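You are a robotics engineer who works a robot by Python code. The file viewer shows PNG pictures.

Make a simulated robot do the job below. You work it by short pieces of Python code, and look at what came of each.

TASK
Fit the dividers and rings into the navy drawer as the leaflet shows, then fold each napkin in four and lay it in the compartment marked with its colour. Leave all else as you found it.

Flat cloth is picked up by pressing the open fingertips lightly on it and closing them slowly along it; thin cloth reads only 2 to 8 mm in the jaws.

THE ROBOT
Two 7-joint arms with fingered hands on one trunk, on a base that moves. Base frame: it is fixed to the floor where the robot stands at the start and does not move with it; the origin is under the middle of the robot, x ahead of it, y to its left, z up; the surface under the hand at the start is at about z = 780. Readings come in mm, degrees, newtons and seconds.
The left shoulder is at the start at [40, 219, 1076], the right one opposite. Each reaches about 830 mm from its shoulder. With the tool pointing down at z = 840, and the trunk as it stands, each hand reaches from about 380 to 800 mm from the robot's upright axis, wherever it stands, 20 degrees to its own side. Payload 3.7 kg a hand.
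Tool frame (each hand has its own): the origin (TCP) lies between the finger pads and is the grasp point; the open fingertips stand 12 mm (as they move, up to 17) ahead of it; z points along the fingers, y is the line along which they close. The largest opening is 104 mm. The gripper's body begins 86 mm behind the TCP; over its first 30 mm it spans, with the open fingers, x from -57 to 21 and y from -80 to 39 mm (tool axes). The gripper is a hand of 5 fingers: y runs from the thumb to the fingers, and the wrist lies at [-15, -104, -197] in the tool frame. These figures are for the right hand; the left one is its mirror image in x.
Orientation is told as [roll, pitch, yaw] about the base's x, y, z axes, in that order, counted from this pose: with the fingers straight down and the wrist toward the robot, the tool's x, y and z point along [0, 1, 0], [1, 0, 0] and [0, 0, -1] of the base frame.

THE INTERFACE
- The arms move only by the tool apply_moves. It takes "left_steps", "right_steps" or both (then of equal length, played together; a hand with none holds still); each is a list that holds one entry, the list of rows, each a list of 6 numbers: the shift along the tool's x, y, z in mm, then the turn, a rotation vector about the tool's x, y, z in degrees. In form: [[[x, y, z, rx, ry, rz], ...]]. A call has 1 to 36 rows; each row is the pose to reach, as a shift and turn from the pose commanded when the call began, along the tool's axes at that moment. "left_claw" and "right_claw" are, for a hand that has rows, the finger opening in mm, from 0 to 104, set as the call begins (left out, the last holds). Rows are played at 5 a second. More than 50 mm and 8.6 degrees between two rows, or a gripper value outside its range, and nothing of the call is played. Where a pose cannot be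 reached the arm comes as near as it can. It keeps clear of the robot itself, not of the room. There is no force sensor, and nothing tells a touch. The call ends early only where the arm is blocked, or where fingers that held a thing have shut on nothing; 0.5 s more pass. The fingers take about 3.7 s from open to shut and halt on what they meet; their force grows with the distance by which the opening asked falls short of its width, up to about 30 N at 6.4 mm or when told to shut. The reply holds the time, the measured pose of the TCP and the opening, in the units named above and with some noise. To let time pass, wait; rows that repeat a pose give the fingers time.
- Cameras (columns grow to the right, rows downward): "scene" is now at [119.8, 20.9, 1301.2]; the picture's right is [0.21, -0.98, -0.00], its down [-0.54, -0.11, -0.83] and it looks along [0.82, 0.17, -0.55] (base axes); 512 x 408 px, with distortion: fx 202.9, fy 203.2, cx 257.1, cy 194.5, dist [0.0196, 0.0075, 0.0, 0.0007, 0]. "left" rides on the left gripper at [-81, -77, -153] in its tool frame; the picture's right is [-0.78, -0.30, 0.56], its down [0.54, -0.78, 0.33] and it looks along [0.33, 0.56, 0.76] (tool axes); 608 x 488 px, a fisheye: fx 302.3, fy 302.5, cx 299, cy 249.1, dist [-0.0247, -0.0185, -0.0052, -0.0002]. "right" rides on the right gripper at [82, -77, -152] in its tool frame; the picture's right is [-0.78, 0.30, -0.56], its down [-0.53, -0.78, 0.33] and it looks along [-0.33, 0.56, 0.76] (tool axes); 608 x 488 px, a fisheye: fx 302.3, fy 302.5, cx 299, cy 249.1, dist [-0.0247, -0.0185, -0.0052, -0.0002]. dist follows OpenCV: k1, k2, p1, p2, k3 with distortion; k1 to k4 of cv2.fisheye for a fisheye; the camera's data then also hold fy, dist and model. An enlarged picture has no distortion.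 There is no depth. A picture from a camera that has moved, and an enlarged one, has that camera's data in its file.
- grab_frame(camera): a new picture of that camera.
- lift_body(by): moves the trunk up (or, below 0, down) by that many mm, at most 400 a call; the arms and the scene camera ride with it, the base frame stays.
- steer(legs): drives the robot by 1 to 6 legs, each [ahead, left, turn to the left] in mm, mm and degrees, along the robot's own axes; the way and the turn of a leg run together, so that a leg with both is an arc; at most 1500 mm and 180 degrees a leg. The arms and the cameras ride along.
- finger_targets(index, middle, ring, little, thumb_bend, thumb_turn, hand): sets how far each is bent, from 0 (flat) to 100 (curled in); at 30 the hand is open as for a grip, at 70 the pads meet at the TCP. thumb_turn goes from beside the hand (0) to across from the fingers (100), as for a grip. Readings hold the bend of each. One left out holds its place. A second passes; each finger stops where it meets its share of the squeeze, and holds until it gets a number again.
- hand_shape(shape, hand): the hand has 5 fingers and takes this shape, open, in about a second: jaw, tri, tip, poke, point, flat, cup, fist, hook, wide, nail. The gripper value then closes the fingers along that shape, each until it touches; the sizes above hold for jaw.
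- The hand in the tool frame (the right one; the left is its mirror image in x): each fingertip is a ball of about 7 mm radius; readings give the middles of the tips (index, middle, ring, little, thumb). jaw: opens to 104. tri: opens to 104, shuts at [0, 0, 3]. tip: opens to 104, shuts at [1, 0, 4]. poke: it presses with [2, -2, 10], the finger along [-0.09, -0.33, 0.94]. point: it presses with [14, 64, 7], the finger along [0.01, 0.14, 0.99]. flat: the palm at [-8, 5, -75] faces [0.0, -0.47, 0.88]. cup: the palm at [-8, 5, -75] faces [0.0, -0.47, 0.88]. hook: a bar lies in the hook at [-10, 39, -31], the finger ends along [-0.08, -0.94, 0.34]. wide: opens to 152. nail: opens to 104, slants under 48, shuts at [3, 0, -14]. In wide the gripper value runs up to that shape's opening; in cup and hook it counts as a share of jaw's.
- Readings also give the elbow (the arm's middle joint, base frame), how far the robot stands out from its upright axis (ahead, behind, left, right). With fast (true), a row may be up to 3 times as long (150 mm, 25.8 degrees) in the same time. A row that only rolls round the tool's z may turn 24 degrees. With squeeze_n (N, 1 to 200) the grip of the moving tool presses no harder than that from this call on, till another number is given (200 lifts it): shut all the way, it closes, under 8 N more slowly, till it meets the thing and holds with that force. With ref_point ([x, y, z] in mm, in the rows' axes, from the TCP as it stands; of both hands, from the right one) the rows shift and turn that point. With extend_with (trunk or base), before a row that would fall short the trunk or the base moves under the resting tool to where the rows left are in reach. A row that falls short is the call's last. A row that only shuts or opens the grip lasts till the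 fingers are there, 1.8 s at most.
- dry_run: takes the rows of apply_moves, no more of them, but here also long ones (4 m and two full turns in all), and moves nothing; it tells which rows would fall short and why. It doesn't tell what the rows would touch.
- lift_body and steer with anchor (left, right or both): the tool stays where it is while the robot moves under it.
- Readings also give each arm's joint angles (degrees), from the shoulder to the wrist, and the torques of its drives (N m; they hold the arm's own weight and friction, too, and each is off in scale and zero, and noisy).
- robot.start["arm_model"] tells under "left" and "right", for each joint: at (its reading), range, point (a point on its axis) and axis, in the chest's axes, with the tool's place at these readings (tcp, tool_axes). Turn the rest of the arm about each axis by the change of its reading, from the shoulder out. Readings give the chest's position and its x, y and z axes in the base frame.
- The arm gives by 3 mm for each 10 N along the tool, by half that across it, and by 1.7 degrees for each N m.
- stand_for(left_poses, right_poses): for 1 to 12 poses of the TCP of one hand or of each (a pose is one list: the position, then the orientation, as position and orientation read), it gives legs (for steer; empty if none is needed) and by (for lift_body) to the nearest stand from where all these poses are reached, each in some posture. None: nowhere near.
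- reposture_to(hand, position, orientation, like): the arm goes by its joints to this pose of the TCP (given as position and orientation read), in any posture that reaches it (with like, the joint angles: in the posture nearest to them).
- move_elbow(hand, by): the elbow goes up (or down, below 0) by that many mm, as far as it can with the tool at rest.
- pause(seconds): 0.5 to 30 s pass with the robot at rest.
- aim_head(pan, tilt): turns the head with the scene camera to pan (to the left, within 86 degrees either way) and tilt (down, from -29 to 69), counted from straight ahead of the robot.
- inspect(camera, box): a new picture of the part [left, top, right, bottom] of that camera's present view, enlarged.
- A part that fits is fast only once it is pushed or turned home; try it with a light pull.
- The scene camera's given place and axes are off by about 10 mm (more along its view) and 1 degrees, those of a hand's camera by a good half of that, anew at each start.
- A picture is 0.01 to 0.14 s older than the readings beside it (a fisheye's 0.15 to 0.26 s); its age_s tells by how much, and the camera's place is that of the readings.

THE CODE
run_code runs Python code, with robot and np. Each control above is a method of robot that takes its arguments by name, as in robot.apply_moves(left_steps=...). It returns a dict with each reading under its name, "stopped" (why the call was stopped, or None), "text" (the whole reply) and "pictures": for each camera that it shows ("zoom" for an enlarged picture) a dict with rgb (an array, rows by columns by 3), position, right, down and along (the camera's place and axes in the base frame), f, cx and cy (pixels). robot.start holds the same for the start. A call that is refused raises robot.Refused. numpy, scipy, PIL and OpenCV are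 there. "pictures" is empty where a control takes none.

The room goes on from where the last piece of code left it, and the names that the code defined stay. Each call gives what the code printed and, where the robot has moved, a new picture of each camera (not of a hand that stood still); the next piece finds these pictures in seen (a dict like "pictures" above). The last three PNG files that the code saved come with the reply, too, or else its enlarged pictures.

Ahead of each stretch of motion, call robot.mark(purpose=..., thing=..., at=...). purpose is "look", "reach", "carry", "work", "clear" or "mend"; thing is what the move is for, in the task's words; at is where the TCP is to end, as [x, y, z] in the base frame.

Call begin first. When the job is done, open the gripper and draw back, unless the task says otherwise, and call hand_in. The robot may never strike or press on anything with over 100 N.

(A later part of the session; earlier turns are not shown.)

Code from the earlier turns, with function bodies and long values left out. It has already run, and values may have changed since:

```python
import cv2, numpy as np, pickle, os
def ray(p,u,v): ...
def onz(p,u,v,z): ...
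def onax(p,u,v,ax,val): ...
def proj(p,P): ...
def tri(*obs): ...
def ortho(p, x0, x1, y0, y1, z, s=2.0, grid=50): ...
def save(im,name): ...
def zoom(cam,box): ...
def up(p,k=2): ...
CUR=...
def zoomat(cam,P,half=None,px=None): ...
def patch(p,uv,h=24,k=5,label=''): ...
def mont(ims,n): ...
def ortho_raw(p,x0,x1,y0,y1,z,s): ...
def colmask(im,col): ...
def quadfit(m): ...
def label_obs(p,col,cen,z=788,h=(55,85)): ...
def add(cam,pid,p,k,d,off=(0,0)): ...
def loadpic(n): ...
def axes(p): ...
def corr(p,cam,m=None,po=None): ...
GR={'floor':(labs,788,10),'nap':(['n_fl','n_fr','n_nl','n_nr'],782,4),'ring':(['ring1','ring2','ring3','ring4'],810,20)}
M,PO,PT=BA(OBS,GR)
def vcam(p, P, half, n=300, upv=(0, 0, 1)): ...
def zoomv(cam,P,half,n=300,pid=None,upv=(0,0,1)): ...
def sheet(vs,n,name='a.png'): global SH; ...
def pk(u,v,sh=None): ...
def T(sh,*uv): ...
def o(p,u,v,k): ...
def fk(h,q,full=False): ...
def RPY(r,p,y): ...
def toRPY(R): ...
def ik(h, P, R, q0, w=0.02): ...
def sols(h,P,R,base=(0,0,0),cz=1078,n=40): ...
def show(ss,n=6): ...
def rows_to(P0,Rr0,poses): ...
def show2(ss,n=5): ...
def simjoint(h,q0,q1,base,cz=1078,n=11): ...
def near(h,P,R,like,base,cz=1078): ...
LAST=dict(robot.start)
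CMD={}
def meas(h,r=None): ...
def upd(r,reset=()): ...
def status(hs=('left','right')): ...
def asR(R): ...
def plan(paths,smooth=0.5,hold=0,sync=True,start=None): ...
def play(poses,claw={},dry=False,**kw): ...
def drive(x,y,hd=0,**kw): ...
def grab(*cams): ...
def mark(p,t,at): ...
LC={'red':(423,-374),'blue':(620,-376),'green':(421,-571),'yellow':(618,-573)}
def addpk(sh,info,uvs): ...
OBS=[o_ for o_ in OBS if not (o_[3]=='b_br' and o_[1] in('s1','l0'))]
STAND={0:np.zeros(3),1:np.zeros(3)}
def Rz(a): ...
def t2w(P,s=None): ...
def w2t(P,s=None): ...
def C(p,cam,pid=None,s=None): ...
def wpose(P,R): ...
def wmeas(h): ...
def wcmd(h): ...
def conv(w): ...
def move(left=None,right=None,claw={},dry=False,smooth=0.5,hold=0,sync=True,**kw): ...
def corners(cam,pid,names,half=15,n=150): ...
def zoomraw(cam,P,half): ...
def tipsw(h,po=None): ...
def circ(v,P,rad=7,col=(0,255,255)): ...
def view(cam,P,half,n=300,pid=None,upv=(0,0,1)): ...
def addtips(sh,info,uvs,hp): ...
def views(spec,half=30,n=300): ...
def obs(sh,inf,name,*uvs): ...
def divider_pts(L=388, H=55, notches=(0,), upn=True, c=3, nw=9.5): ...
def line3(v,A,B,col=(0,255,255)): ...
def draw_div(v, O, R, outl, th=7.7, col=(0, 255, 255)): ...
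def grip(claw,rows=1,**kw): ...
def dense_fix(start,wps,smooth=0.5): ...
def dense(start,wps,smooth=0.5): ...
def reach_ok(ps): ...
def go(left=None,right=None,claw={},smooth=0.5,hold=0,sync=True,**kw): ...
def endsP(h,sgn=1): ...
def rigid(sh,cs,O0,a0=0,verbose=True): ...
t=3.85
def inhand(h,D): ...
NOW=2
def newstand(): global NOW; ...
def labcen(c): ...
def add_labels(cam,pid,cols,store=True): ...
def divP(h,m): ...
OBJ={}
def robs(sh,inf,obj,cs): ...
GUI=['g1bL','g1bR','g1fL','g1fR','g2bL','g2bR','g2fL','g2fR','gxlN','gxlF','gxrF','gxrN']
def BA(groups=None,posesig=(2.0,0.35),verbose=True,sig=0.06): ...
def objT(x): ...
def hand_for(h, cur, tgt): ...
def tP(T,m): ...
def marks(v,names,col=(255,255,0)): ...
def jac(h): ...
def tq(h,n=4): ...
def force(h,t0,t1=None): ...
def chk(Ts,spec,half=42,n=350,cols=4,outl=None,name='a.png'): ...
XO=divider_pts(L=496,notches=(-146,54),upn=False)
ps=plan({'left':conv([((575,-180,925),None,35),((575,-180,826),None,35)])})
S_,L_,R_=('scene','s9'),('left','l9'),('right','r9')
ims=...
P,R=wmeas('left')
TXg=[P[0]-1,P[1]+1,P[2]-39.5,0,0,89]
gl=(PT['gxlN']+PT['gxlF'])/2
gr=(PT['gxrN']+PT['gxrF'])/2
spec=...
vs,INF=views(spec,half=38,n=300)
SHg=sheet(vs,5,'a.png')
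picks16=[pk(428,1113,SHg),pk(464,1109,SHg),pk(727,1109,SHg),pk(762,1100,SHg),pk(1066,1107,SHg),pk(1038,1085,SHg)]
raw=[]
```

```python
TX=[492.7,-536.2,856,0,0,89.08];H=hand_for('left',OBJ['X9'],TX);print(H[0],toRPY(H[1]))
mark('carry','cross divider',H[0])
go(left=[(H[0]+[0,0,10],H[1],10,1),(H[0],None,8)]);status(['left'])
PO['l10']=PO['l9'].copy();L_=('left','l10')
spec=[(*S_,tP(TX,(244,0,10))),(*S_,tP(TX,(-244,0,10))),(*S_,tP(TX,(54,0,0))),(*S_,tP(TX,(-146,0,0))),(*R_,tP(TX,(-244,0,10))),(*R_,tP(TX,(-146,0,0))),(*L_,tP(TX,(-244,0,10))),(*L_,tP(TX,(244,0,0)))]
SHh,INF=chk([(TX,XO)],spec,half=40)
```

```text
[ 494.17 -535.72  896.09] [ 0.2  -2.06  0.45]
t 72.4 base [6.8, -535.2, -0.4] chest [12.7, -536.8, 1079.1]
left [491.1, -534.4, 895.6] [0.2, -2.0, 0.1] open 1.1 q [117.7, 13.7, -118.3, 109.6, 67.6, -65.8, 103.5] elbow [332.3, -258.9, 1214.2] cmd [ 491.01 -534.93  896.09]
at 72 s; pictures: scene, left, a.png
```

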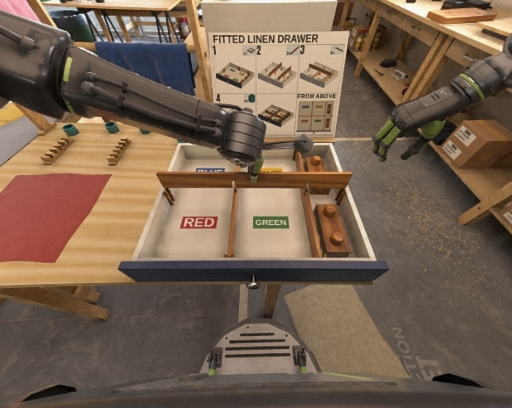

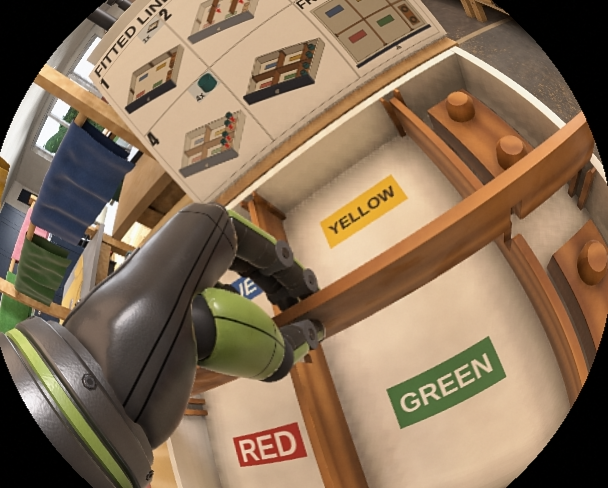

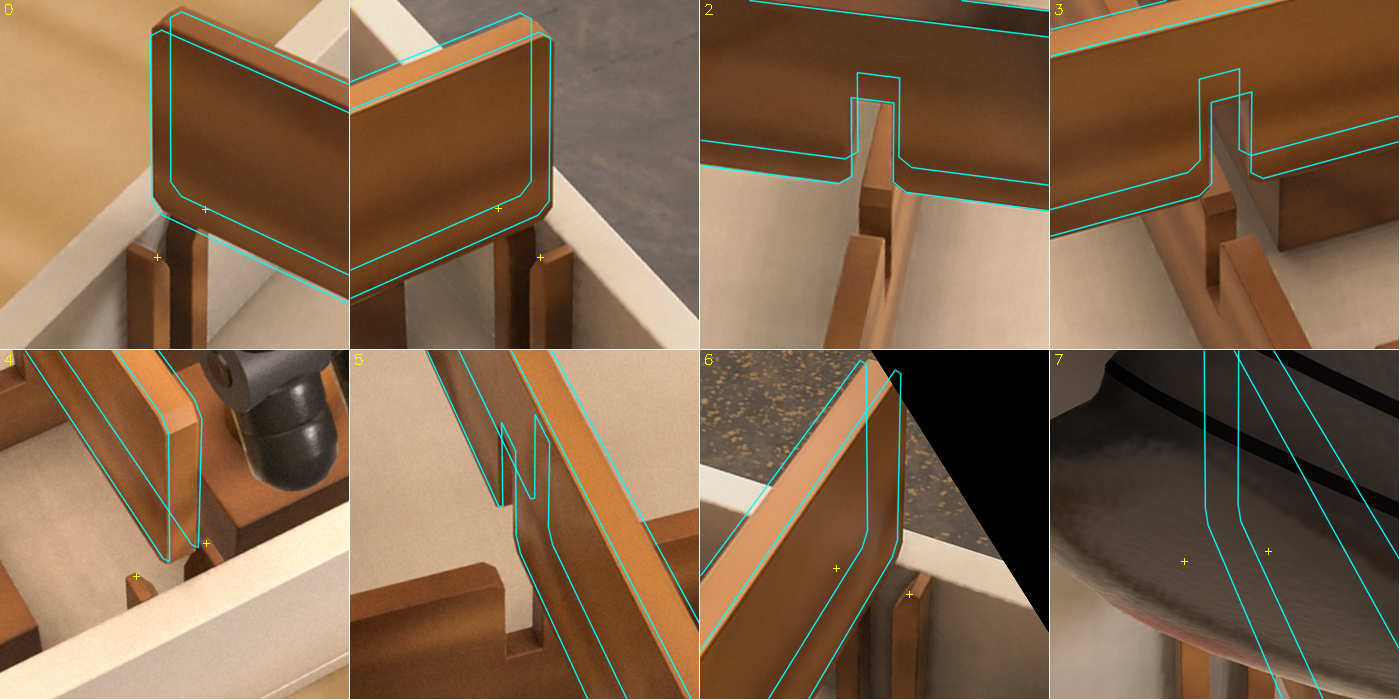

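```python
TQ0={'left':np.array(LAST['left_joint torques'])};PL,RL=wcmd('left');RL=Rz(0.1)@RL
mark('work','cross divider',PL+[0,0,-69])
go(left=[(PL+[0,0,-20],RL,6),(PL+[0,0,-36],None,9),(PL+[0,0,-52],None,6)]);status(['left']);print(force('left',TQ0['left']))
TX[2]=804
spec=[(*S_,tP(TX,(244,0,35))),(*S_,tP(TX,(-244,0,35))),(*S_,tP(TX,(54,0,25))),(*S_,tP(TX,(-146,0,25)))]
SHh,INF=chk([(TX,XO)],spec,half=40)
```

```text
t 74.9 base [6.8, -535.2, -0.4] chest [12.6, -536.9, 1079.9]
left [490.8, -534.3, 843.1] [0.1, -1.9, 0.4] open 0.4 q [109.4, 13.1, -119.4, 109.0, 58.6, -67.2, 107.9] elbow [350.1, -261.8, 1173.0] cmd [ 491.01 -534.93  844.09]
[-0.34  1.78  0.39]
at 75 s; pictures: scene, left, a.png
```

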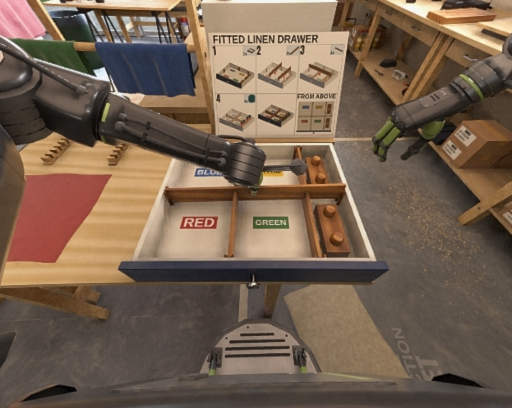

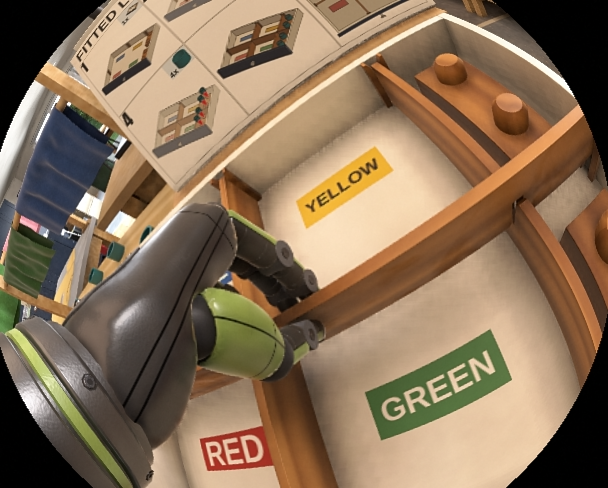

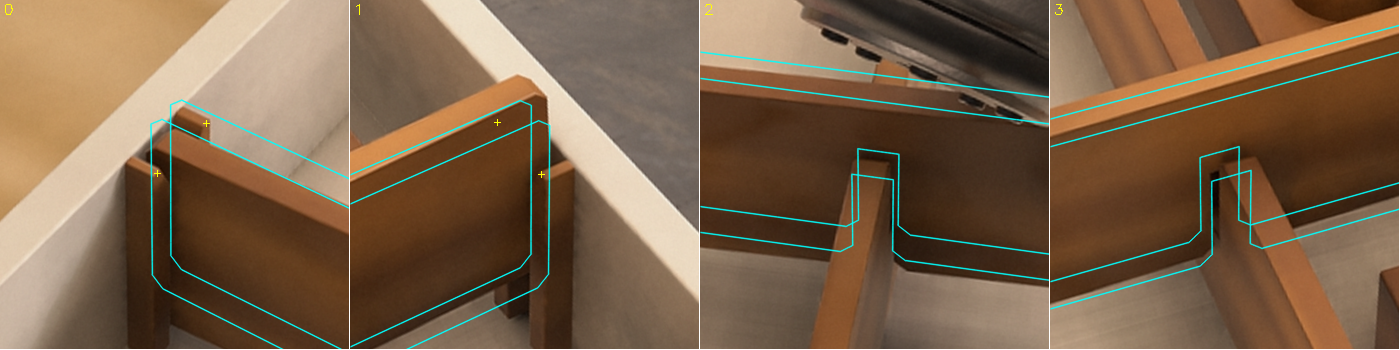

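```python
spec=[(*S_,(490,-682,818)),(*L_,(490,-682,818)),(*R_,(490,-682,818)),(*S_,(493.5,-482,815)),(*R_,(489,-780,840)),(*L_,(489,-780,835))]
SHh,INF=chk([],spec,half=30,n=450,cols=3)
```

```text
at 75 s; pictures: a.png
```

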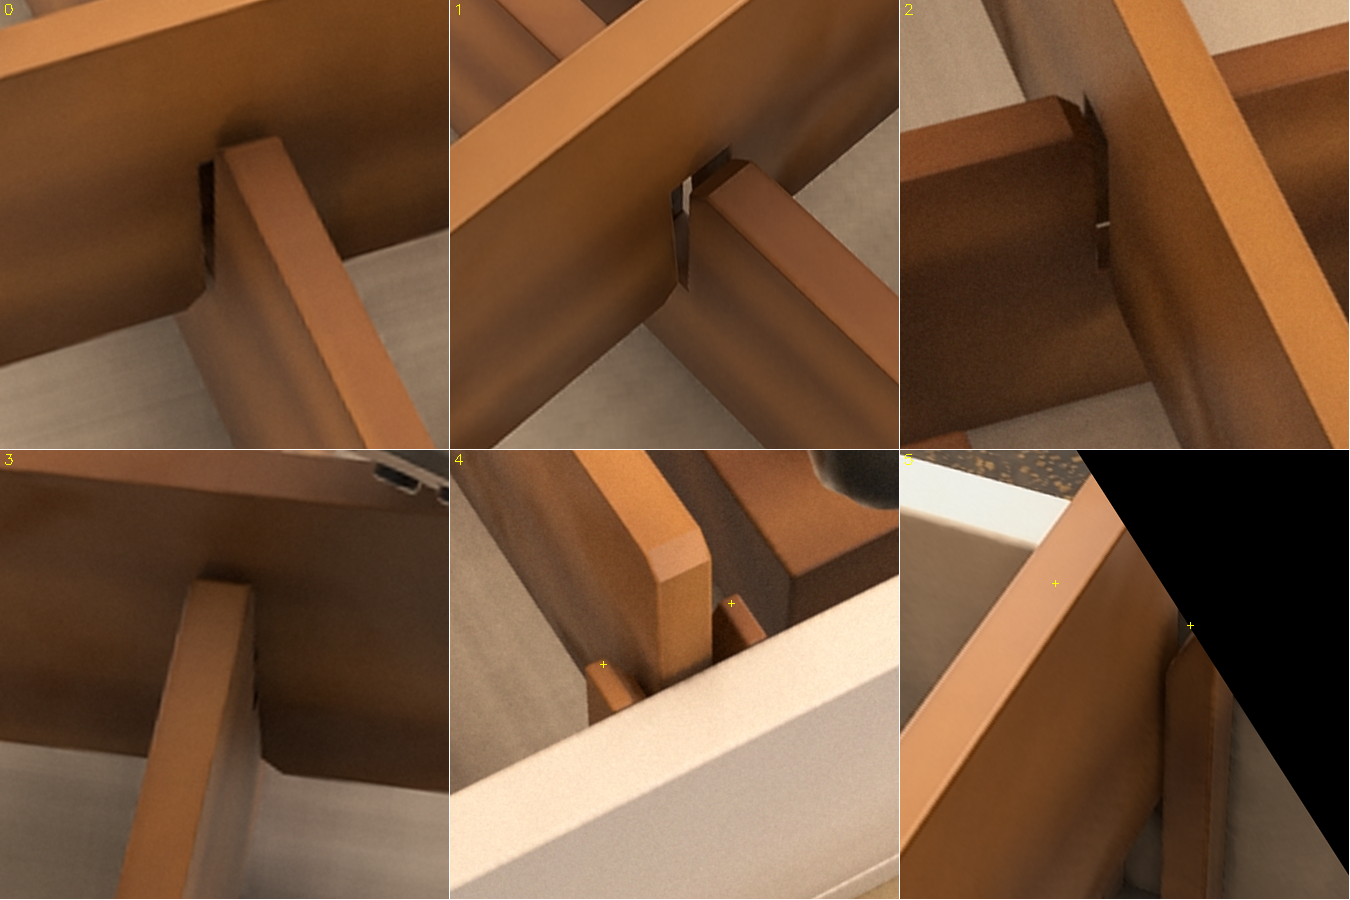

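```python
TQ0={'left':np.array(LAST['left_joint torques'])}
go(left=[(PL+[0,0,-66],None,4),(PL+[0,0,-76],None,3)],hold=1);status(['left']);print(force('left',TQ0['left']))
TX[2]=787.4
spec=[(*S_,tP(TX,(244,0,35))),(*S_,tP(TX,(-244,0,35))),(*S_,tP(TX,(54,0,28))),(*S_,tP(TX,(-146,0,28))),(*L_,tP(TX,(-146,0,28))),(*R_,tP(TX,(-146,0,40))),(*R_,tP(TX,(-244,0,50))),(*R_,tP(TX,(54,0,40)))]
SHh,INF=chk([],spec,half=40)
```

```text
NOTE left off by 6.9 [ 0.19 -0.27  6.91]
t 76.9 base [6.7, -535.2, -0.4] chest [11.5, -536.6, 1080.0]
left [491.2, -535.2, 827.0] [0.1, -2.3, 0.4] open 0.7 q [107.0, 12.5, -120.2, 108.3, 55.5, -67.1, 109.4] elbow [353.9, -265.0, 1159.9] cmd [ 491.01 -534.93  820.09]
[ 0.15  0.49 11.02]
at 77 s; pictures: scene, left, a.png
```

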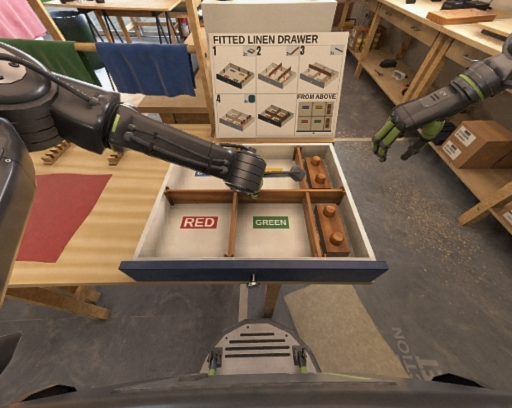

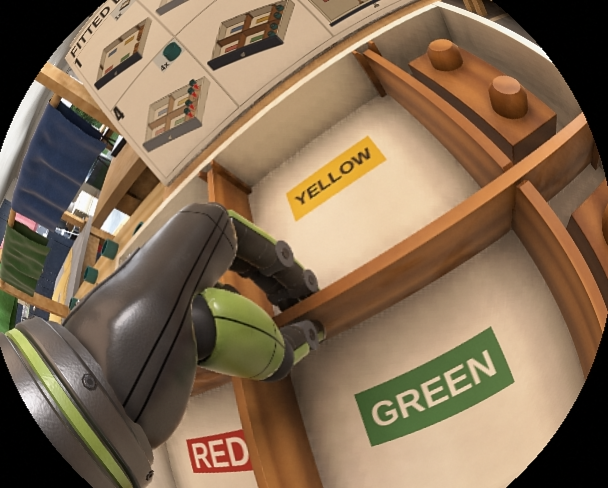

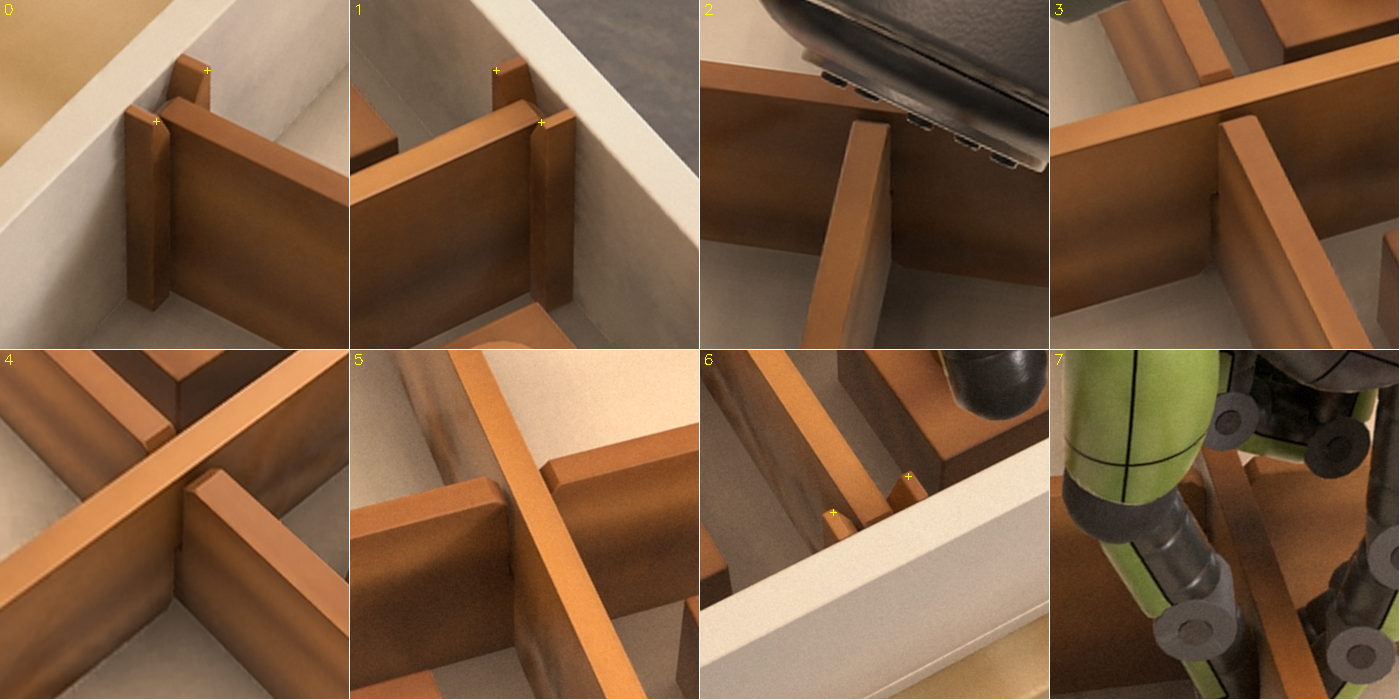

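```python
mark('clear','cross divider',PL+[0,0,-68])
go(left=[(PL+[0,0,-68],None,8)],claw={'left':40},hold=5,smooth=0);status(['left'])
grab('right')
def planeview(p,O,ex,ey,x0,x1,y0,y1,s=3,grid=20):
    xs=np.arange(x0,x1,1/s);ys=np.arange(y0,y1,1/s);X,Y=np.meshgrid(xs,ys)
    uv=proj(p,np.array(O)+X[...,None]*np.array(ex)+Y[...,None]*np.array(ey)).astype(np.float32)
    im=np.ascontiguousarray(cv2.remap(p['rgb'],uv[...,0],uv[...,1],cv2.INTER_CUBIC));ov=im.copy()
    for x in np.arange(np.ceil(x0/grid)*grid,x1,grid):
        c=int((x-x0)*s);cv2.line(ov,(c,0),(c,im.shape[0]),(0,255,255),1);[cv2.putText(i,str(int(x)),(c+2,12),0,0.4,(255,255,255),1) for i in(im,ov)]
    for y in np.arange(np.ceil(y0/grid)*grid,y1,grid):
        c=int((y-y0)*s);cv2.line(ov,(0,c),(im.shape[1],c),(0,255,255),1);[cv2.putText(i,str(int(y)),(2,c-2),0,0.4,(255,255,255),1) for i in(im,ov)]
    return cv2.addWeighted(im,.7,ov,.3,0)
P,R=wmeas('left');z=zoomraw('right',P+[-40,0,90],(130,20,130))
save(planeview(C(z,'right','r9'),P,R[:,1],R[:,2],-180,100,-260,30),'a.png')
```

```text
t 78.6 base [6.8, -535.2, -0.4] chest [12.6, -536.9, 1080.0]
left [491.0, -534.8, 828.1] [0.2, -2.0, 0.5] open 40.7 q [107.1, 12.7, -120.0, 108.5, 56.1, -67.3, 109.0] elbow [354.0, -264.1, 1161.0] cmd [ 491.01 -534.93  828.09]
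at 79 s; pictures: scene, left, a.png
```

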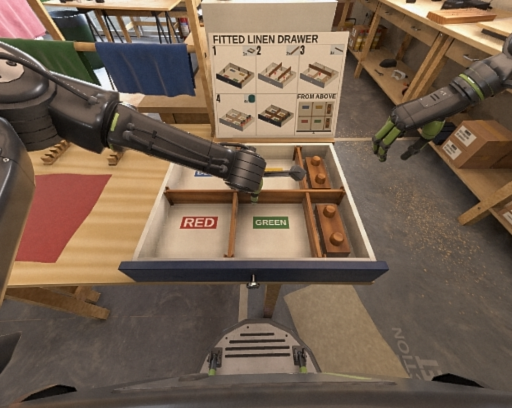

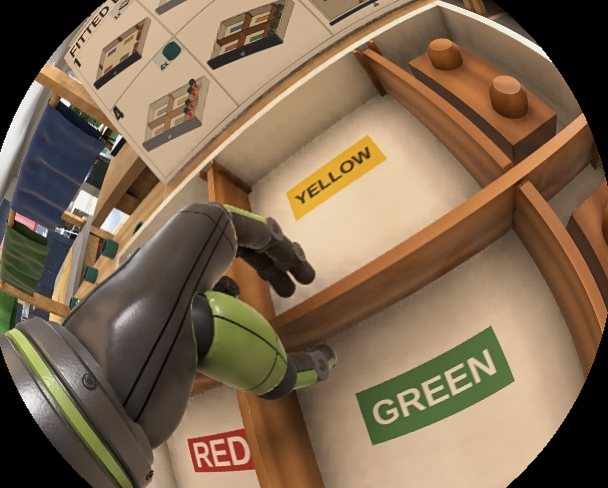

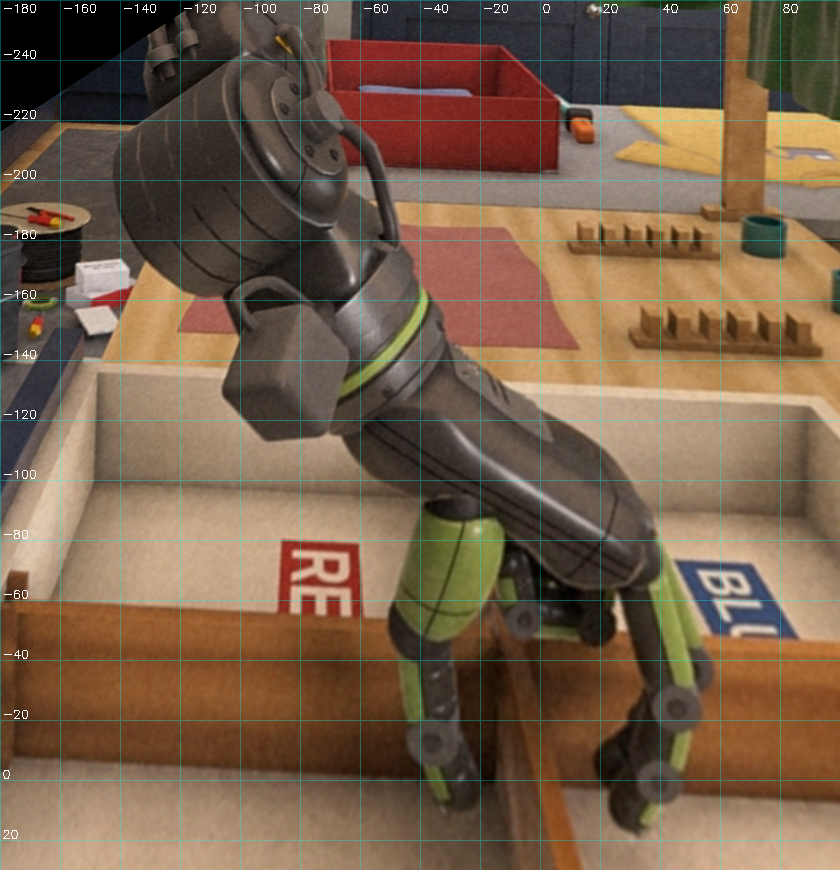

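```python
def track(h,q0,poses,base,cz=1079):
    Rb=Rz(base[2]);c=np.array([base[0],base[1],cz]);q=np.array(q0,float);out=[]
    for P,R in poses:
        q,e=ik(h,Rb.T@(np.array(P)-c),Rb.T@R,q);pts=fk(h,q,True)[2]@Rb.T+c;out.append((q.copy(),e,pts))
    return out
def segd(a,b,c,d):
    s=np.linspace(0,1,25)[:,None];A=a+(b-a)*s;u=d-c;t_=np.clip((A-c)@u/(u@u),0,1)[:,None];return np.linalg.norm(A-(c+t_*u),axis=1).min()
RACK=[(np.array([400,397,780.]),np.array([400,397,1140.]),28),(np.array([400,397,1120.]),np.array([1400,397,1120.]),22),(np.array([430,390,1020.]),np.array([1000,390,1020.]),22),(np.array([880,308,780.]),np.array([880,308,1330.]),20)]
def clear(pts):
    return min(min(segd(pts[1],pts[3],a,b)-r-58,segd(pts[3],pts[5],a,b)-r-50) for a,b,r in RACK)
def rep(h,tr,step=4):
    print(h,'min clear',round(min(clear(p) for q,e,p in tr)),'max err',round(max(e for q,e,p in tr)*200,1))
    for q,e,p in tr[::step]+[tr[-1]]: print('   q',np.round(q),'elbow',np.round(p[3]),'clear',round(clear(p)))
# test the predictor on an earlier move
st0={'left':(np.array([508.4,-483.7,822.3]),RPY(-3,-2.6,-87.8))}
ps=plan({'left':[((508,-484,882),None,25),((557,-329,950),(0,0,0),40,8)]},start=st0)
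rep('left',track('left',[87.6,33.3,-98.3,82,121.7,-53.3,-51.2],ps['left'],(8,-540,0)),20)
def rel2w(P,R,base): return Rz(base[2])@np.array([P[0],P[1],0])+[base[0],base[1],P[2]],Rz(base[2])@asR(R)
def w2rel(P,R,base): return Rz(-base[2])@(np.array(P)-[base[0],base[1],0]),Rz(-base[2])@asR(R)
def basenow(): 
    c=LAST['chest position'];ax=LAST['chest axes'][0];return (c[0],c[1],np.degrees(np.arctan2(ax[1],ax[0])))
def RY(yaw,pitch,roll=0): return Rz(yaw)@RPY(roll,pitch,0)
BR=(165,-115,5);B0=basenow()
relL=((550,120,900),RY(5,-10));relR=((550,-130,900),RY(15,-10))
for h,rel,ring,yaw in [('left',relL,'ring1',12),('right',relR,'ring3',25),('left',relL,'ring2',-3),('right',relR,'ring4',10)]:
    P,R=CMD[h];ps=plan({h:[(P+[0,0,50 if h=='left' else 0],None,25),(*rel2w(*rel,B0),40)]})[h]
    tr=track(h,LAST[h+'_joint angles'],ps,B0);q=tr[-1][0]
    G=PT[ring]+[0,0,-9.5];ps=plan({h:[(G+[-60,0,40],RY(yaw,-10),40),(G+[0,0,26],None,20),(G,None,10)]},start={h:rel2w(*rel,BR)})[h]
    print(ring);rep(h,track(h,q,[rel2w(*rel,BR)]+ps,BR),5)
```

```text
left min clear 434 max err 0.0
   q [ 88.  33. -98.  82. 122. -54. -51.] elbow [ 324. -165. 1065.] clear 481
   q [ 123.   45. -122.  103.   78.  -57.   62.] elbow [ 250. -108. 1198.] clear 444
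ring1
left min clear 9 max err 0.0
   q [ 116.   31. -123.  110.   54.  -62.   98.] elbow [ 429.  277. 1190.] clear 47
   q [ 108.   37. -128.   88.   54.  -43.   82.] elbow [ 423.  305. 1148.] clear 9
   q [  97.   26. -127.   57.   72.  -31.   61.] elbow [ 465.  256. 1103.] clear 62
   q [  95.   25. -128.   55.   70.  -30.   63.] elbow [ 467.  252. 1092.] clear 67
ring3
right min clear 409 max err 0.0
   q [ 96.  46. -98. 110.  52. -57.  63.] elbow [ 475. -522. 1100.] clear 561
   q [ 89.  22. -99.  76.  55. -45.  53.] elbow [ 533. -401. 1068.] clear 435
   q [ 84.  11. -98.  49.  68. -36.  33.] elbow [ 539. -341. 1041.] clear 409
   q [ 83.  10. -99.  48.  67. -35.  33.] elbow [ 539. -339. 1036.] clear 409
ring2
left min clear 47 max err 0.0
   q [ 116.   31. -123.  110.   54.  -62.   98.] elbow [ 429.  277. 1190.] clear 47
   q [ 102.   20. -125.   71.   64.  -34.   69.] elbow [ 477.  223. 1127.] clear 94
   q [  93.   11. -123.   49.   77.  -29.   51.] elbow [ 495.  179. 1080.] clear 139
   q [  92.   11. -123.   49.   77.  -29.   51.] elbow [ 495.  179. 1079.] clear 139
ring4
right min clear 561 max err 0.0
   q [ 96.  46. -98. 110.  52. -57.  63.] elbow [ 475. -522. 1100.] clear 561
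   q [  89.   49. -101.  104.   42.  -53.   69.] elbow [ 464. -538. 1068.] clear 590
   q [  85.   46. -102.   95.   40.  -48.   68.] elbow [ 475. -522. 1053.] clear 580
   q [  85.   46. -102.   95.   40.  -48.   68.] elbow [ 475. -522. 1053.] clear 580
at 79 s; pictures: none, as the robot has not moved
```

```python
def drive(x,y,hd=0,**kw):
    bx,by,bh=basenow();d=Rz(-bh)@np.array([x-bx,y-by,0]);th=np.radians(hd-bh)
    V=np.eye(2) if abs(th)<1e-4 else np.array([[np.sin(th),-(1-np.cos(th))],[1-np.cos(th),np.sin(th)]])/th
    a=np.linalg.solve(V,d[:2])
    r=upd(robot.steer(legs=[[float(a[0]),float(a[1]),float(hd-bh)]],**kw),('left','right'));newstand();print('base',np.round(basenow(),1));return r
def wbase():
    b=basenow();p=t2w([b[0],b[1],0]);return (p[0],p[1],b[2]+STAND[NOW][2])
B0=wbase();PL,RL=wcmd('left')
mark('reach','rings',(700,10,900))
go(left=[(PL+[0,0,50],None,25),(*rel2w(*relL,B0),40)],right=[(*rel2w(*relR,B0),40,8)],claw={'right':62},smooth=0.8,sync=False)
drive(165,-135,5);upd(robot.aim_head(pan=3,tilt=36));status()
```

```text
base [ 162.4 -133.1    5. ]
t 85.5 base [163.6, -133.9, 5.1] chest [162.3, -133.3, 1080.4]
left [700.1, 33.6, 899.9] [-0.2, -9.9, 10.0] open 40.7 q [116.0, 30.6, -123.5, 109.6, 53.5, -61.7, 98.7] elbow [428.0, 256.1, 1192.0] cmd [700.1  33.8 899.7]
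right [722.0, -215.2, 901.0] [-0.2, -9.8, 20.0] open 61.9 q [95.1, 45.8, -97.0, 109.7, 51.8, -57.9, 62.2] elbow [474.0, -542.0, 1096.9] cmd [ 722.  -215.1  900.8]
at 85 s; pictures: scene, right, left
```

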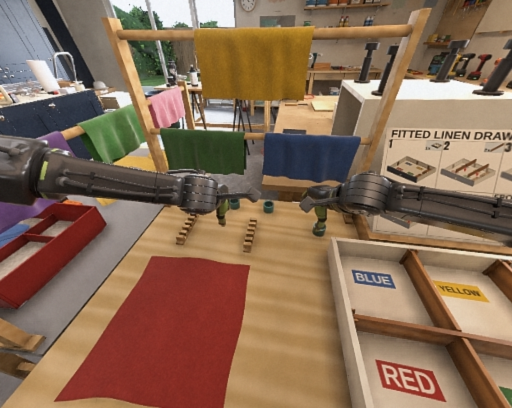

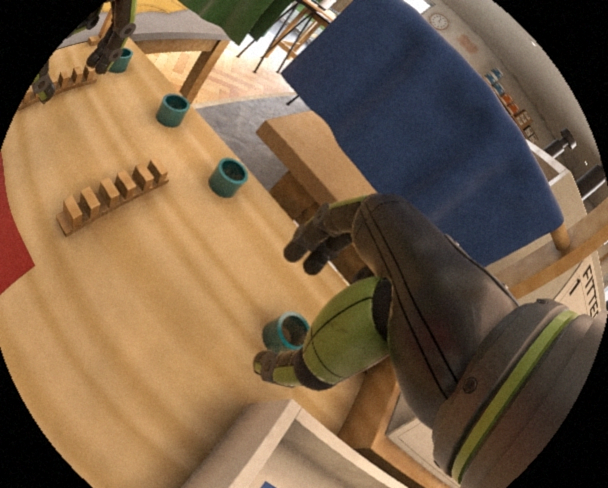

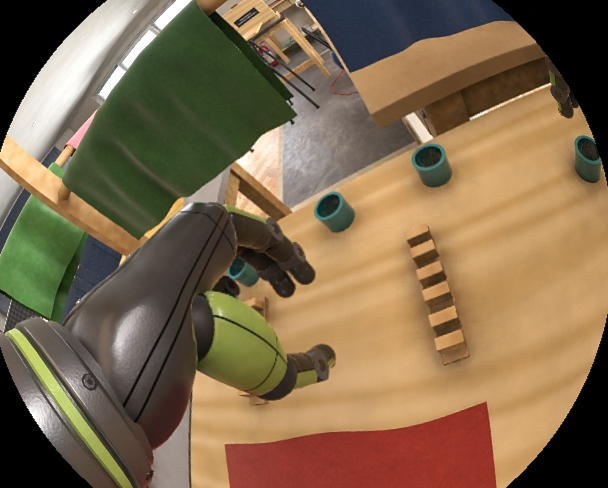

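```python
grab('scene','left','right');S_,L_,R_=('scene','s11'),('left','l11'),('right','r11')
add_labels('scene','s11',['red','blue'])
def autoviews(lst,half=30,n=200,cols=7,name='a.png'):
    spec=[(*c,PT[nm]) for c,nms in lst for nm in nms];NM=[nm for c,nms in lst for nm in nms]
    vs,inf=views(spec,half=half,n=n)
    for v,nm in zip(vs,NM):
        cv2.drawMarker(v['rgb'],(n//2,n//2),(0,255,255),cv2.MARKER_CROSS,8,1);cv2.putText(v['rgb'],nm,(30,14),0,0.45,(255,255,0),1)
    return sheet(vs,cols,name),inf,NM
def autoobs(sh,inf,NM,uvs):
    vs,n,w,h=sh
    for uv in uvs:
        i=int(uv[1]//h)*n+int(uv[0]//w);obs(sh,inf,NM[i],uv)
AV=autoviews([(S_,['n_fl','n_fr','n_nl','ring3','g_bl','g_br','b_bl','y_bl','y_br']),(L_,['n_fl','n_fr','ring2','ring3','ring4','g_br','b_bl']),(R_,['n_fr','ring1','ring2','ring3','ring4','b_bl'])],cols=7)
```

```text
s11 red [ 1.98 -1.36  0.  ] [ 41.24 100.29] True
s11 blue [ 2.06 -1.16  0.  ] [40.46 99.36] True
at 85 s; pictures: a.png
```

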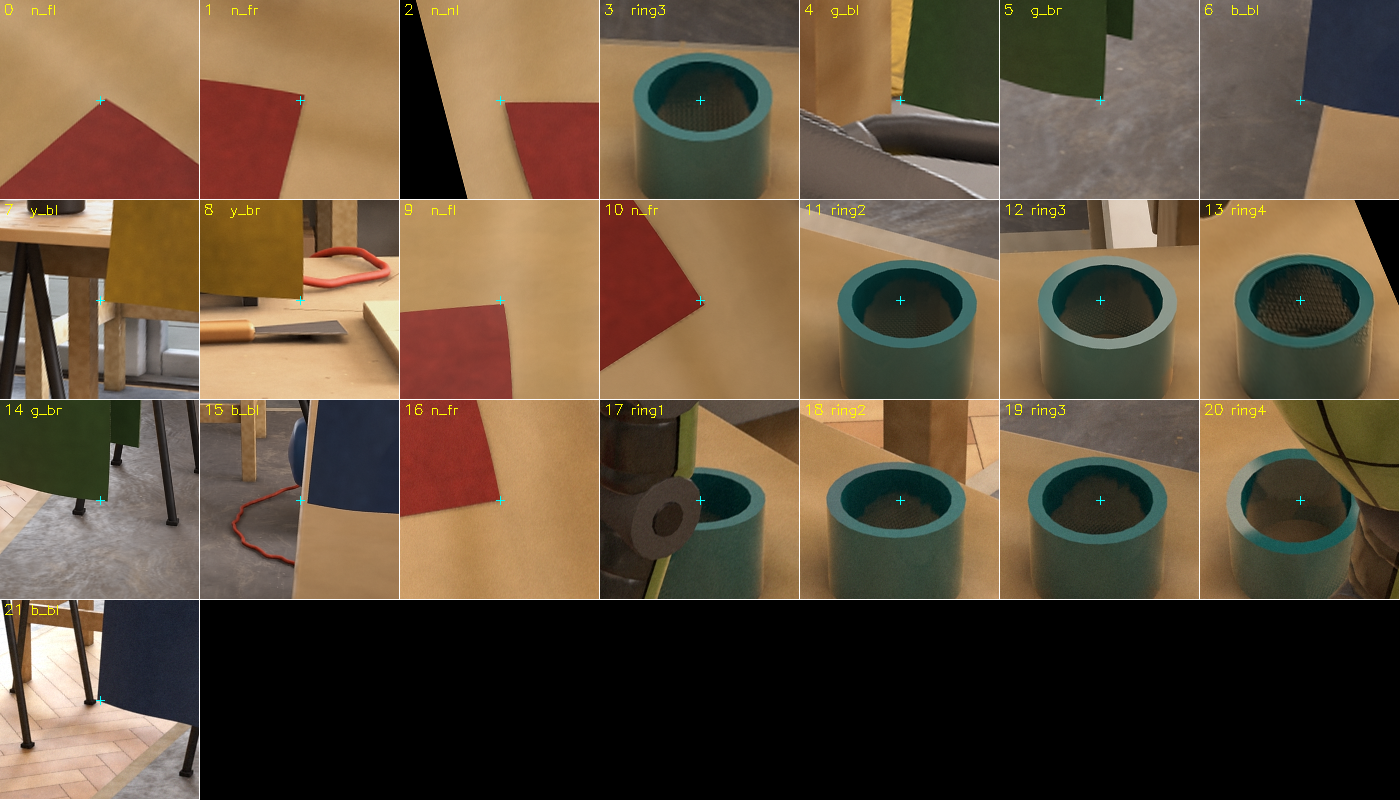

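```python
autoobs(*AV,[(105,98),(304,95),(505,102),(703,97),(901,101),(1103,100),(1302,99),(106,301),(303,299),(504,304),(703,305),(907,304),(1107,302),(1304,301),(107,501),(307,503),(500,500),(696,499),(896,500),(1097,500),(1296,501),(97,700)])
BA()
for n in ['ring1','ring2','ring3','ring4','g_bl','g_br','b_bl','b_br','y_bl','y_br']:print(n,PT[n])
def tooloff(h,pid):
    # true TCP minus told TCP for that fitted view
    P,R=meas(h);c=np.array(CUR[h]['position']);po=PO[pid]
    return po[:3]+np.cross(np.radians(po[3:]),P-c)
OFF={'left':tooloff('left','l11'),'right':tooloff('right','r11')};print(OFF)
def predict(h,wps,smooth=0.5,step=4):
    ps=plan({h:conv(wps)},smooth)[h];rep(h,track(h,LAST[h+'_joint angles'],ps,basenow(),LAST['chest position'][2]),step)
def ringpath(h,ring,yaw,via=None):
    R=RY(yaw,-10);G=PT[ring]+[0,0,-13.4]-R@np.array([0,0,4.])-OFF[h];f=Rz(yaw)@np.array([1,0,0.])
    return G,R,([(via,R,40)] if via is not None else [])+[(G-f*45+[0,0,40],R,35),(G+[0,0,29],None,18),(G,None,12)]
G1,R1,w1=ringpath('left','ring1',14,(790,110,870));G3,R3,w3=ringpath('right','ring3',25)
predict('left',w1);predict('right',w3)
```

```text
chi2 204.9 n 449
mounts [[ 1.49 -1.92  0.67 -0.8   0.4   0.81]
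 [-4.45 -4.1   1.53  0.68  0.07  0.04]
 [ 8.36 -0.15 -1.79  0.09 -0.03  0.03]]
groups {'floor': 787.3, 'nap': 779.3, 'ring': 808.5, 'guide': 848.6, 'peg': 838.5}
stands [[ 2.67 -0.69  0.11]
 [ 0.85  0.46  0.05]]
  l11 [ 0.71  0.63  0.49 -0.03 -0.08  0.18]
  r11 [ 0.78 -0.65  0.33 -0.09 -0.02 -0.14]
  s11 [-0.18  0.   -0.1   0.   -0.01 -0.  ]
ring1 [866.36 203.59 808.52]
ring2 [883.13  49.17 808.58]
ring3 [877.44 -84.17 808.56]
ring4 [ 783.8  -262.12  808.45]
g_bl [872.63 275.42 936.14]
g_br [878.9    4.95 930.4 ]
b_bl [872.84 -58.26 941.56]
b_br [ 865.74 -329.45  930.87]
y_bl [ 872.22  109.36 1176.97]
y_br [ 865.54 -166.05 1175.16]
{'left': array([0.6 , 0.82, 0.55]), 'right': array([ 0.73, -1.18,  0.45])}
left min clear 45 max err 0.0
   q [ 116.   31. -124.  108.   54.  -61.   98.] elbow [ 427.  258. 1191.] clear 64
   q [ 108.   32. -127.   83.   57.  -45.   83.] elbow [ 437.  265. 1151.] clear 51
   q [  99.   28. -127.   59.   70.  -33.   63.] elbow [ 455.  249. 1112.] clear 68
   q [  95.   26. -127.   53.   71.  -30.   62.] elbow [ 463.  237. 1090.] clear 83
   q [  95.   26. -127.   53.   71.  -30.   62.] elbow [ 463.  237. 1090.] clear 83
right min clear 409 max err 0.0
   q [ 95.  45. -97. 108.  52. -58.  62.] elbow [ 477. -535. 1097.] clear 572
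   q [ 89.  24. -98.  78.  55. -46.  52.] elbow [ 527. -431. 1070.] clear 465
   q [ 84.   8. -97.  47.  67. -38.  33.] elbow [ 537. -344. 1045.] clear 410
   q [ 82.   7. -97.  45.  67. -35.  32.] elbow [ 535. -338. 1032.] clear 409
at 85 s; pictures: none, as the robot has not moved
```

```python
mark('reach','rings',G1)
go(left=w1,right=w3,claw={'left':62});status()
def draw_ring(v,Ctop,A=np.eye(3),col=(0,255,255),H=29.3,ro=20.7,ri=16.5):
    a=np.linspace(0,2*np.pi,41)
    for r_,z_ in[(ro,0),(ri,0),(ro,-H)]:
        P=np.array(Ctop)+np.stack([r_*np.cos(a),r_*np.sin(a),np.full(41,z_)],1)@A.T
        cv2.polylines(v['rgb'],[np.round(proj(v,P)*8).astype(np.int32)],False,col,1,cv2.LINE_AA,3)
grab('scene','left','right');PO['l12']=PO['l11'].copy();PO['r12']=PO['r11'].copy()
def ringviews(spec,half=50,n=350,cols=4):
    vs,inf=views([(c,p,P-[0,0,8]) for c,p,h,P in spec],half=half,n=n)
    for v,(c,p,h,P) in zip(vs,spec):
        draw_ring(v,P)
        for t_ in tipsw(h)[[0,1,4]]:circ(v,t_+OFF[h],col=(255,255,0))
    return sheet(vs,cols),inf
SHg,INF=ringviews([('left','l12','left',PT['ring1']),('right','r12','left',PT['ring1']),('right','r12','right',PT['ring3']),('left','l12','right',PT['ring3'])])
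```

```text
t 89.0 base [163.5, -133.9, 5.1] chest [162.6, -132.6, 1080.5]
left [866.1, 200.5, 798.3] [0.0, -10.2, 13.7] open 60.1 q [92.5, 26.8, -122.3, 53.4, 67.1, -31.9, 61.4] elbow [461.9, 240.1, 1080.1] cmd [864.68 201.82 798.51]
right [875.4, -84.2, 799.9] [0.1, -9.8, 24.8] open 61.6 q [81.3, 6.9, -95.3, 44.8, 65.6, -36.3, 31.8] elbow [535.2, -341.0, 1029.0] cmd [875.42 -84.09 798.65]
at 89 s; pictures: scene, right, left, a.png
```

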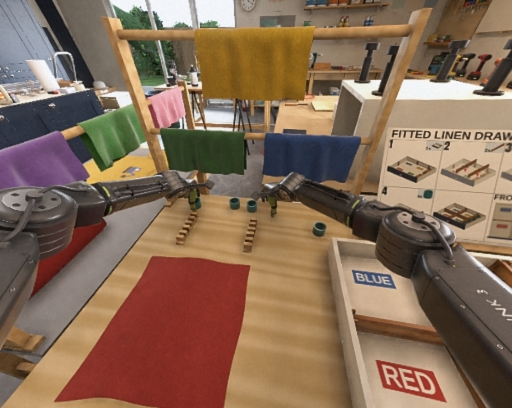

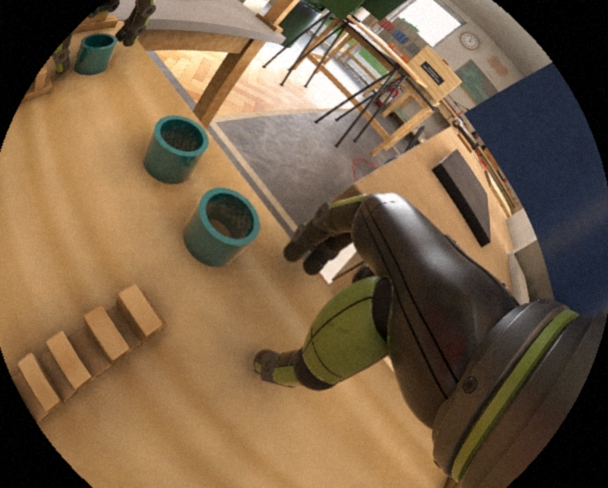

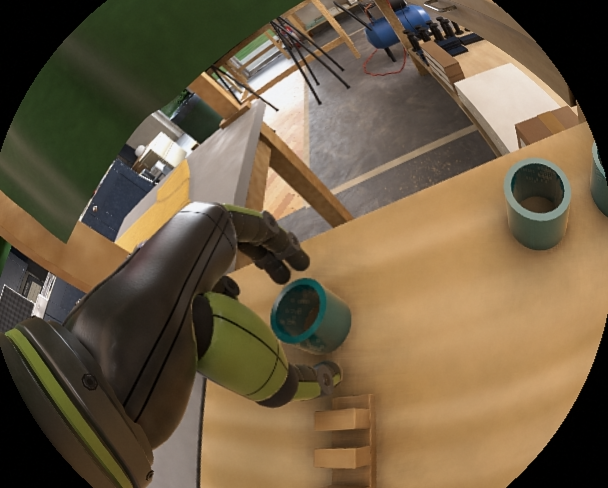

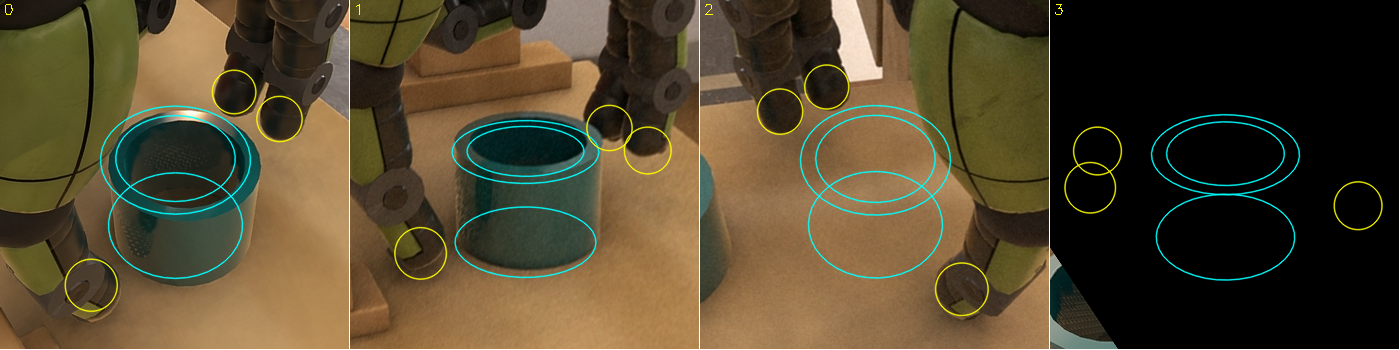

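```python
r12=C(CUR['right'],'right','r12');s11=C(CUR['scene'],'scene','s11')
P3=onz(r12,228,213,808.5);P2=onz(r12,180,134,808.5);print(P3,P2,onz(s11,251.5,203.5,808.5))
vs,INF=views([('scene','s11',P3),('right','r12',P3),('left','l12',P3),('scene','s11',PT['ring2']),('right','r12',PT['ring2']),('left','l12',PT['ring2']),('left','l12',PT['ring1']),('right','r12',PT['ring1']),('left','l12',(805,195,795)),('right','r12',(805,195,795)),('right','r12',(790,-30,795)),('scene','s11',(790,-30,795))],half=35,n=300)
for v in vs[:8]: cv2.drawMarker(v['rgb'],(150,150),(0,255,255),cv2.MARKER_CROSS,8,1)
SHg=sheet(vs,4)
print(LAST['left_fingertips'],LAST['right_fingertips'],LAST['left_bend'],LAST['right_bend'])
```

```text
[876.94 -16.65 808.5 ] [885.2  52.5 808.5] [873.6  -18.73 808.5 ]
[[-7.9, 37.9, 4.6], [9.9, 38.4, 3.8], [24.9, -7.1, -56.9], [36.1, -8.2, -62.5], [0.1, -38.5, 3.5]] [[8.9, 37.9, 4.4], [-8.5, 38.1, 3.5], [-25.5, -7.5, -55.9], [-34.8, -7.4, -61.9], [0.3, -39.2, 3.7]] [46.0, 46.0, 95.0, 96.0, 48.0, 99.0] [46.0, 46.0, 95.0, 96.0, 46.0, 100.0]
at 89 s; pictures: a.png
```

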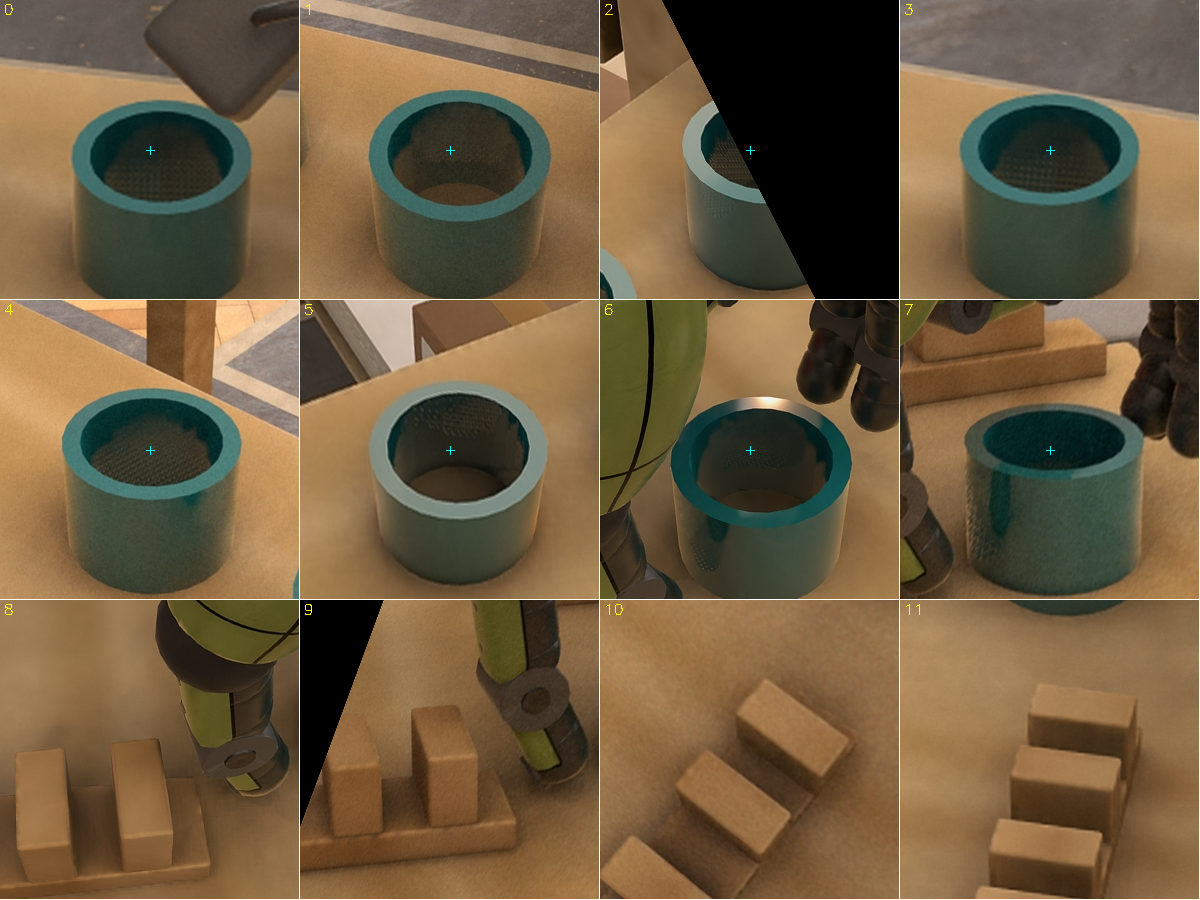

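```python
OBS=[o_ if o_[3]!='ring3' else o_[:3]+('ring3old',)+o_[4:] for o_ in OBS];PT['ring3old']=PT.pop('ring3');GR['ring']=(['ring1','ring2','ring3old','ring4'],809,20)
X,e=T(SHg,(162,157),(460,155));print(X,e);PT['ring3']=np.array([X[0],X[1],808.5])
PR,RR=wcmd('right');R3=RY(22,-11);G3=PT['ring3']+[0,0,-13.4]-R3@np.array([0,0,4.])-OFF['right']
w3=[(PR+[-3,0,36],None,14),(G3+[0,0,36],R3,18),(None,None,-1.5),(G3,None,10)]
predict('right',w3)
mark('mend','third ring',G3)
go(right=w3,left=[(None,None,-1)],claw={'left':0},squeeze_n=15);status()
grab('scene','left','right')
SHg,INF=ringviews([('left','l12','left',PT['ring1']),('right','r12','left',PT['ring1']),('right','r12','right',PT['ring3']),('scene','s11','right',PT['ring3'])])
print(LAST['left_fingertips'])
```

```text
[878.17 -19.   806.  ] [0.4, 0.4]
right min clear 344 max err 0.0
   q [ 82.   7. -95.  45.  65. -36.  32.] elbow [ 535. -340. 1031.] clear 410
   q [ 85.   5. -95.  45.  65. -40.  35.] elbow [ 537. -327. 1048.] clear 389
   q [ 84.  -5. -95.  33.  65. -40.  35.] elbow [ 528. -271. 1044.] clear 344
   q [ 81.  -7. -95.  29.  64. -36.  34.] elbow [ 522. -261. 1026.] clear 344
   q [ 80.  -7. -95.  28.  64. -36.  34.] elbow [ 522. -260. 1025.] clear 344
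t 92.2 base [163.5, -133.9, 5.1] chest [162.5, -132.4, 1081.3]
left [866.1, 200.4, 798.4] [0.0, -10.2, 13.7] open 33.5 q [92.4, 26.7, -122.3, 53.2, 67.1, -31.9, 61.4] elbow [463.0, 239.9, 1081.2] cmd [864.68 201.82 798.51]
right [876.4, -19.1, 801.0] [0.3, -10.8, 21.7] open 61.7 q [80.1, -7.6, -94.0, 27.8, 64.0, -36.2, 33.0] elbow [522.1, -261.1, 1023.9] cmd [876.13 -18.9  798.58]
[[-9.6, 23.9, 3.3], [9.5, 24.0, 4.7], [24.5, -4.0, -65.1], [36.7, -4.7, -70.3], [0.5, -27.7, 3.1]]
at 92 s; pictures: scene, right, left, a.png
```

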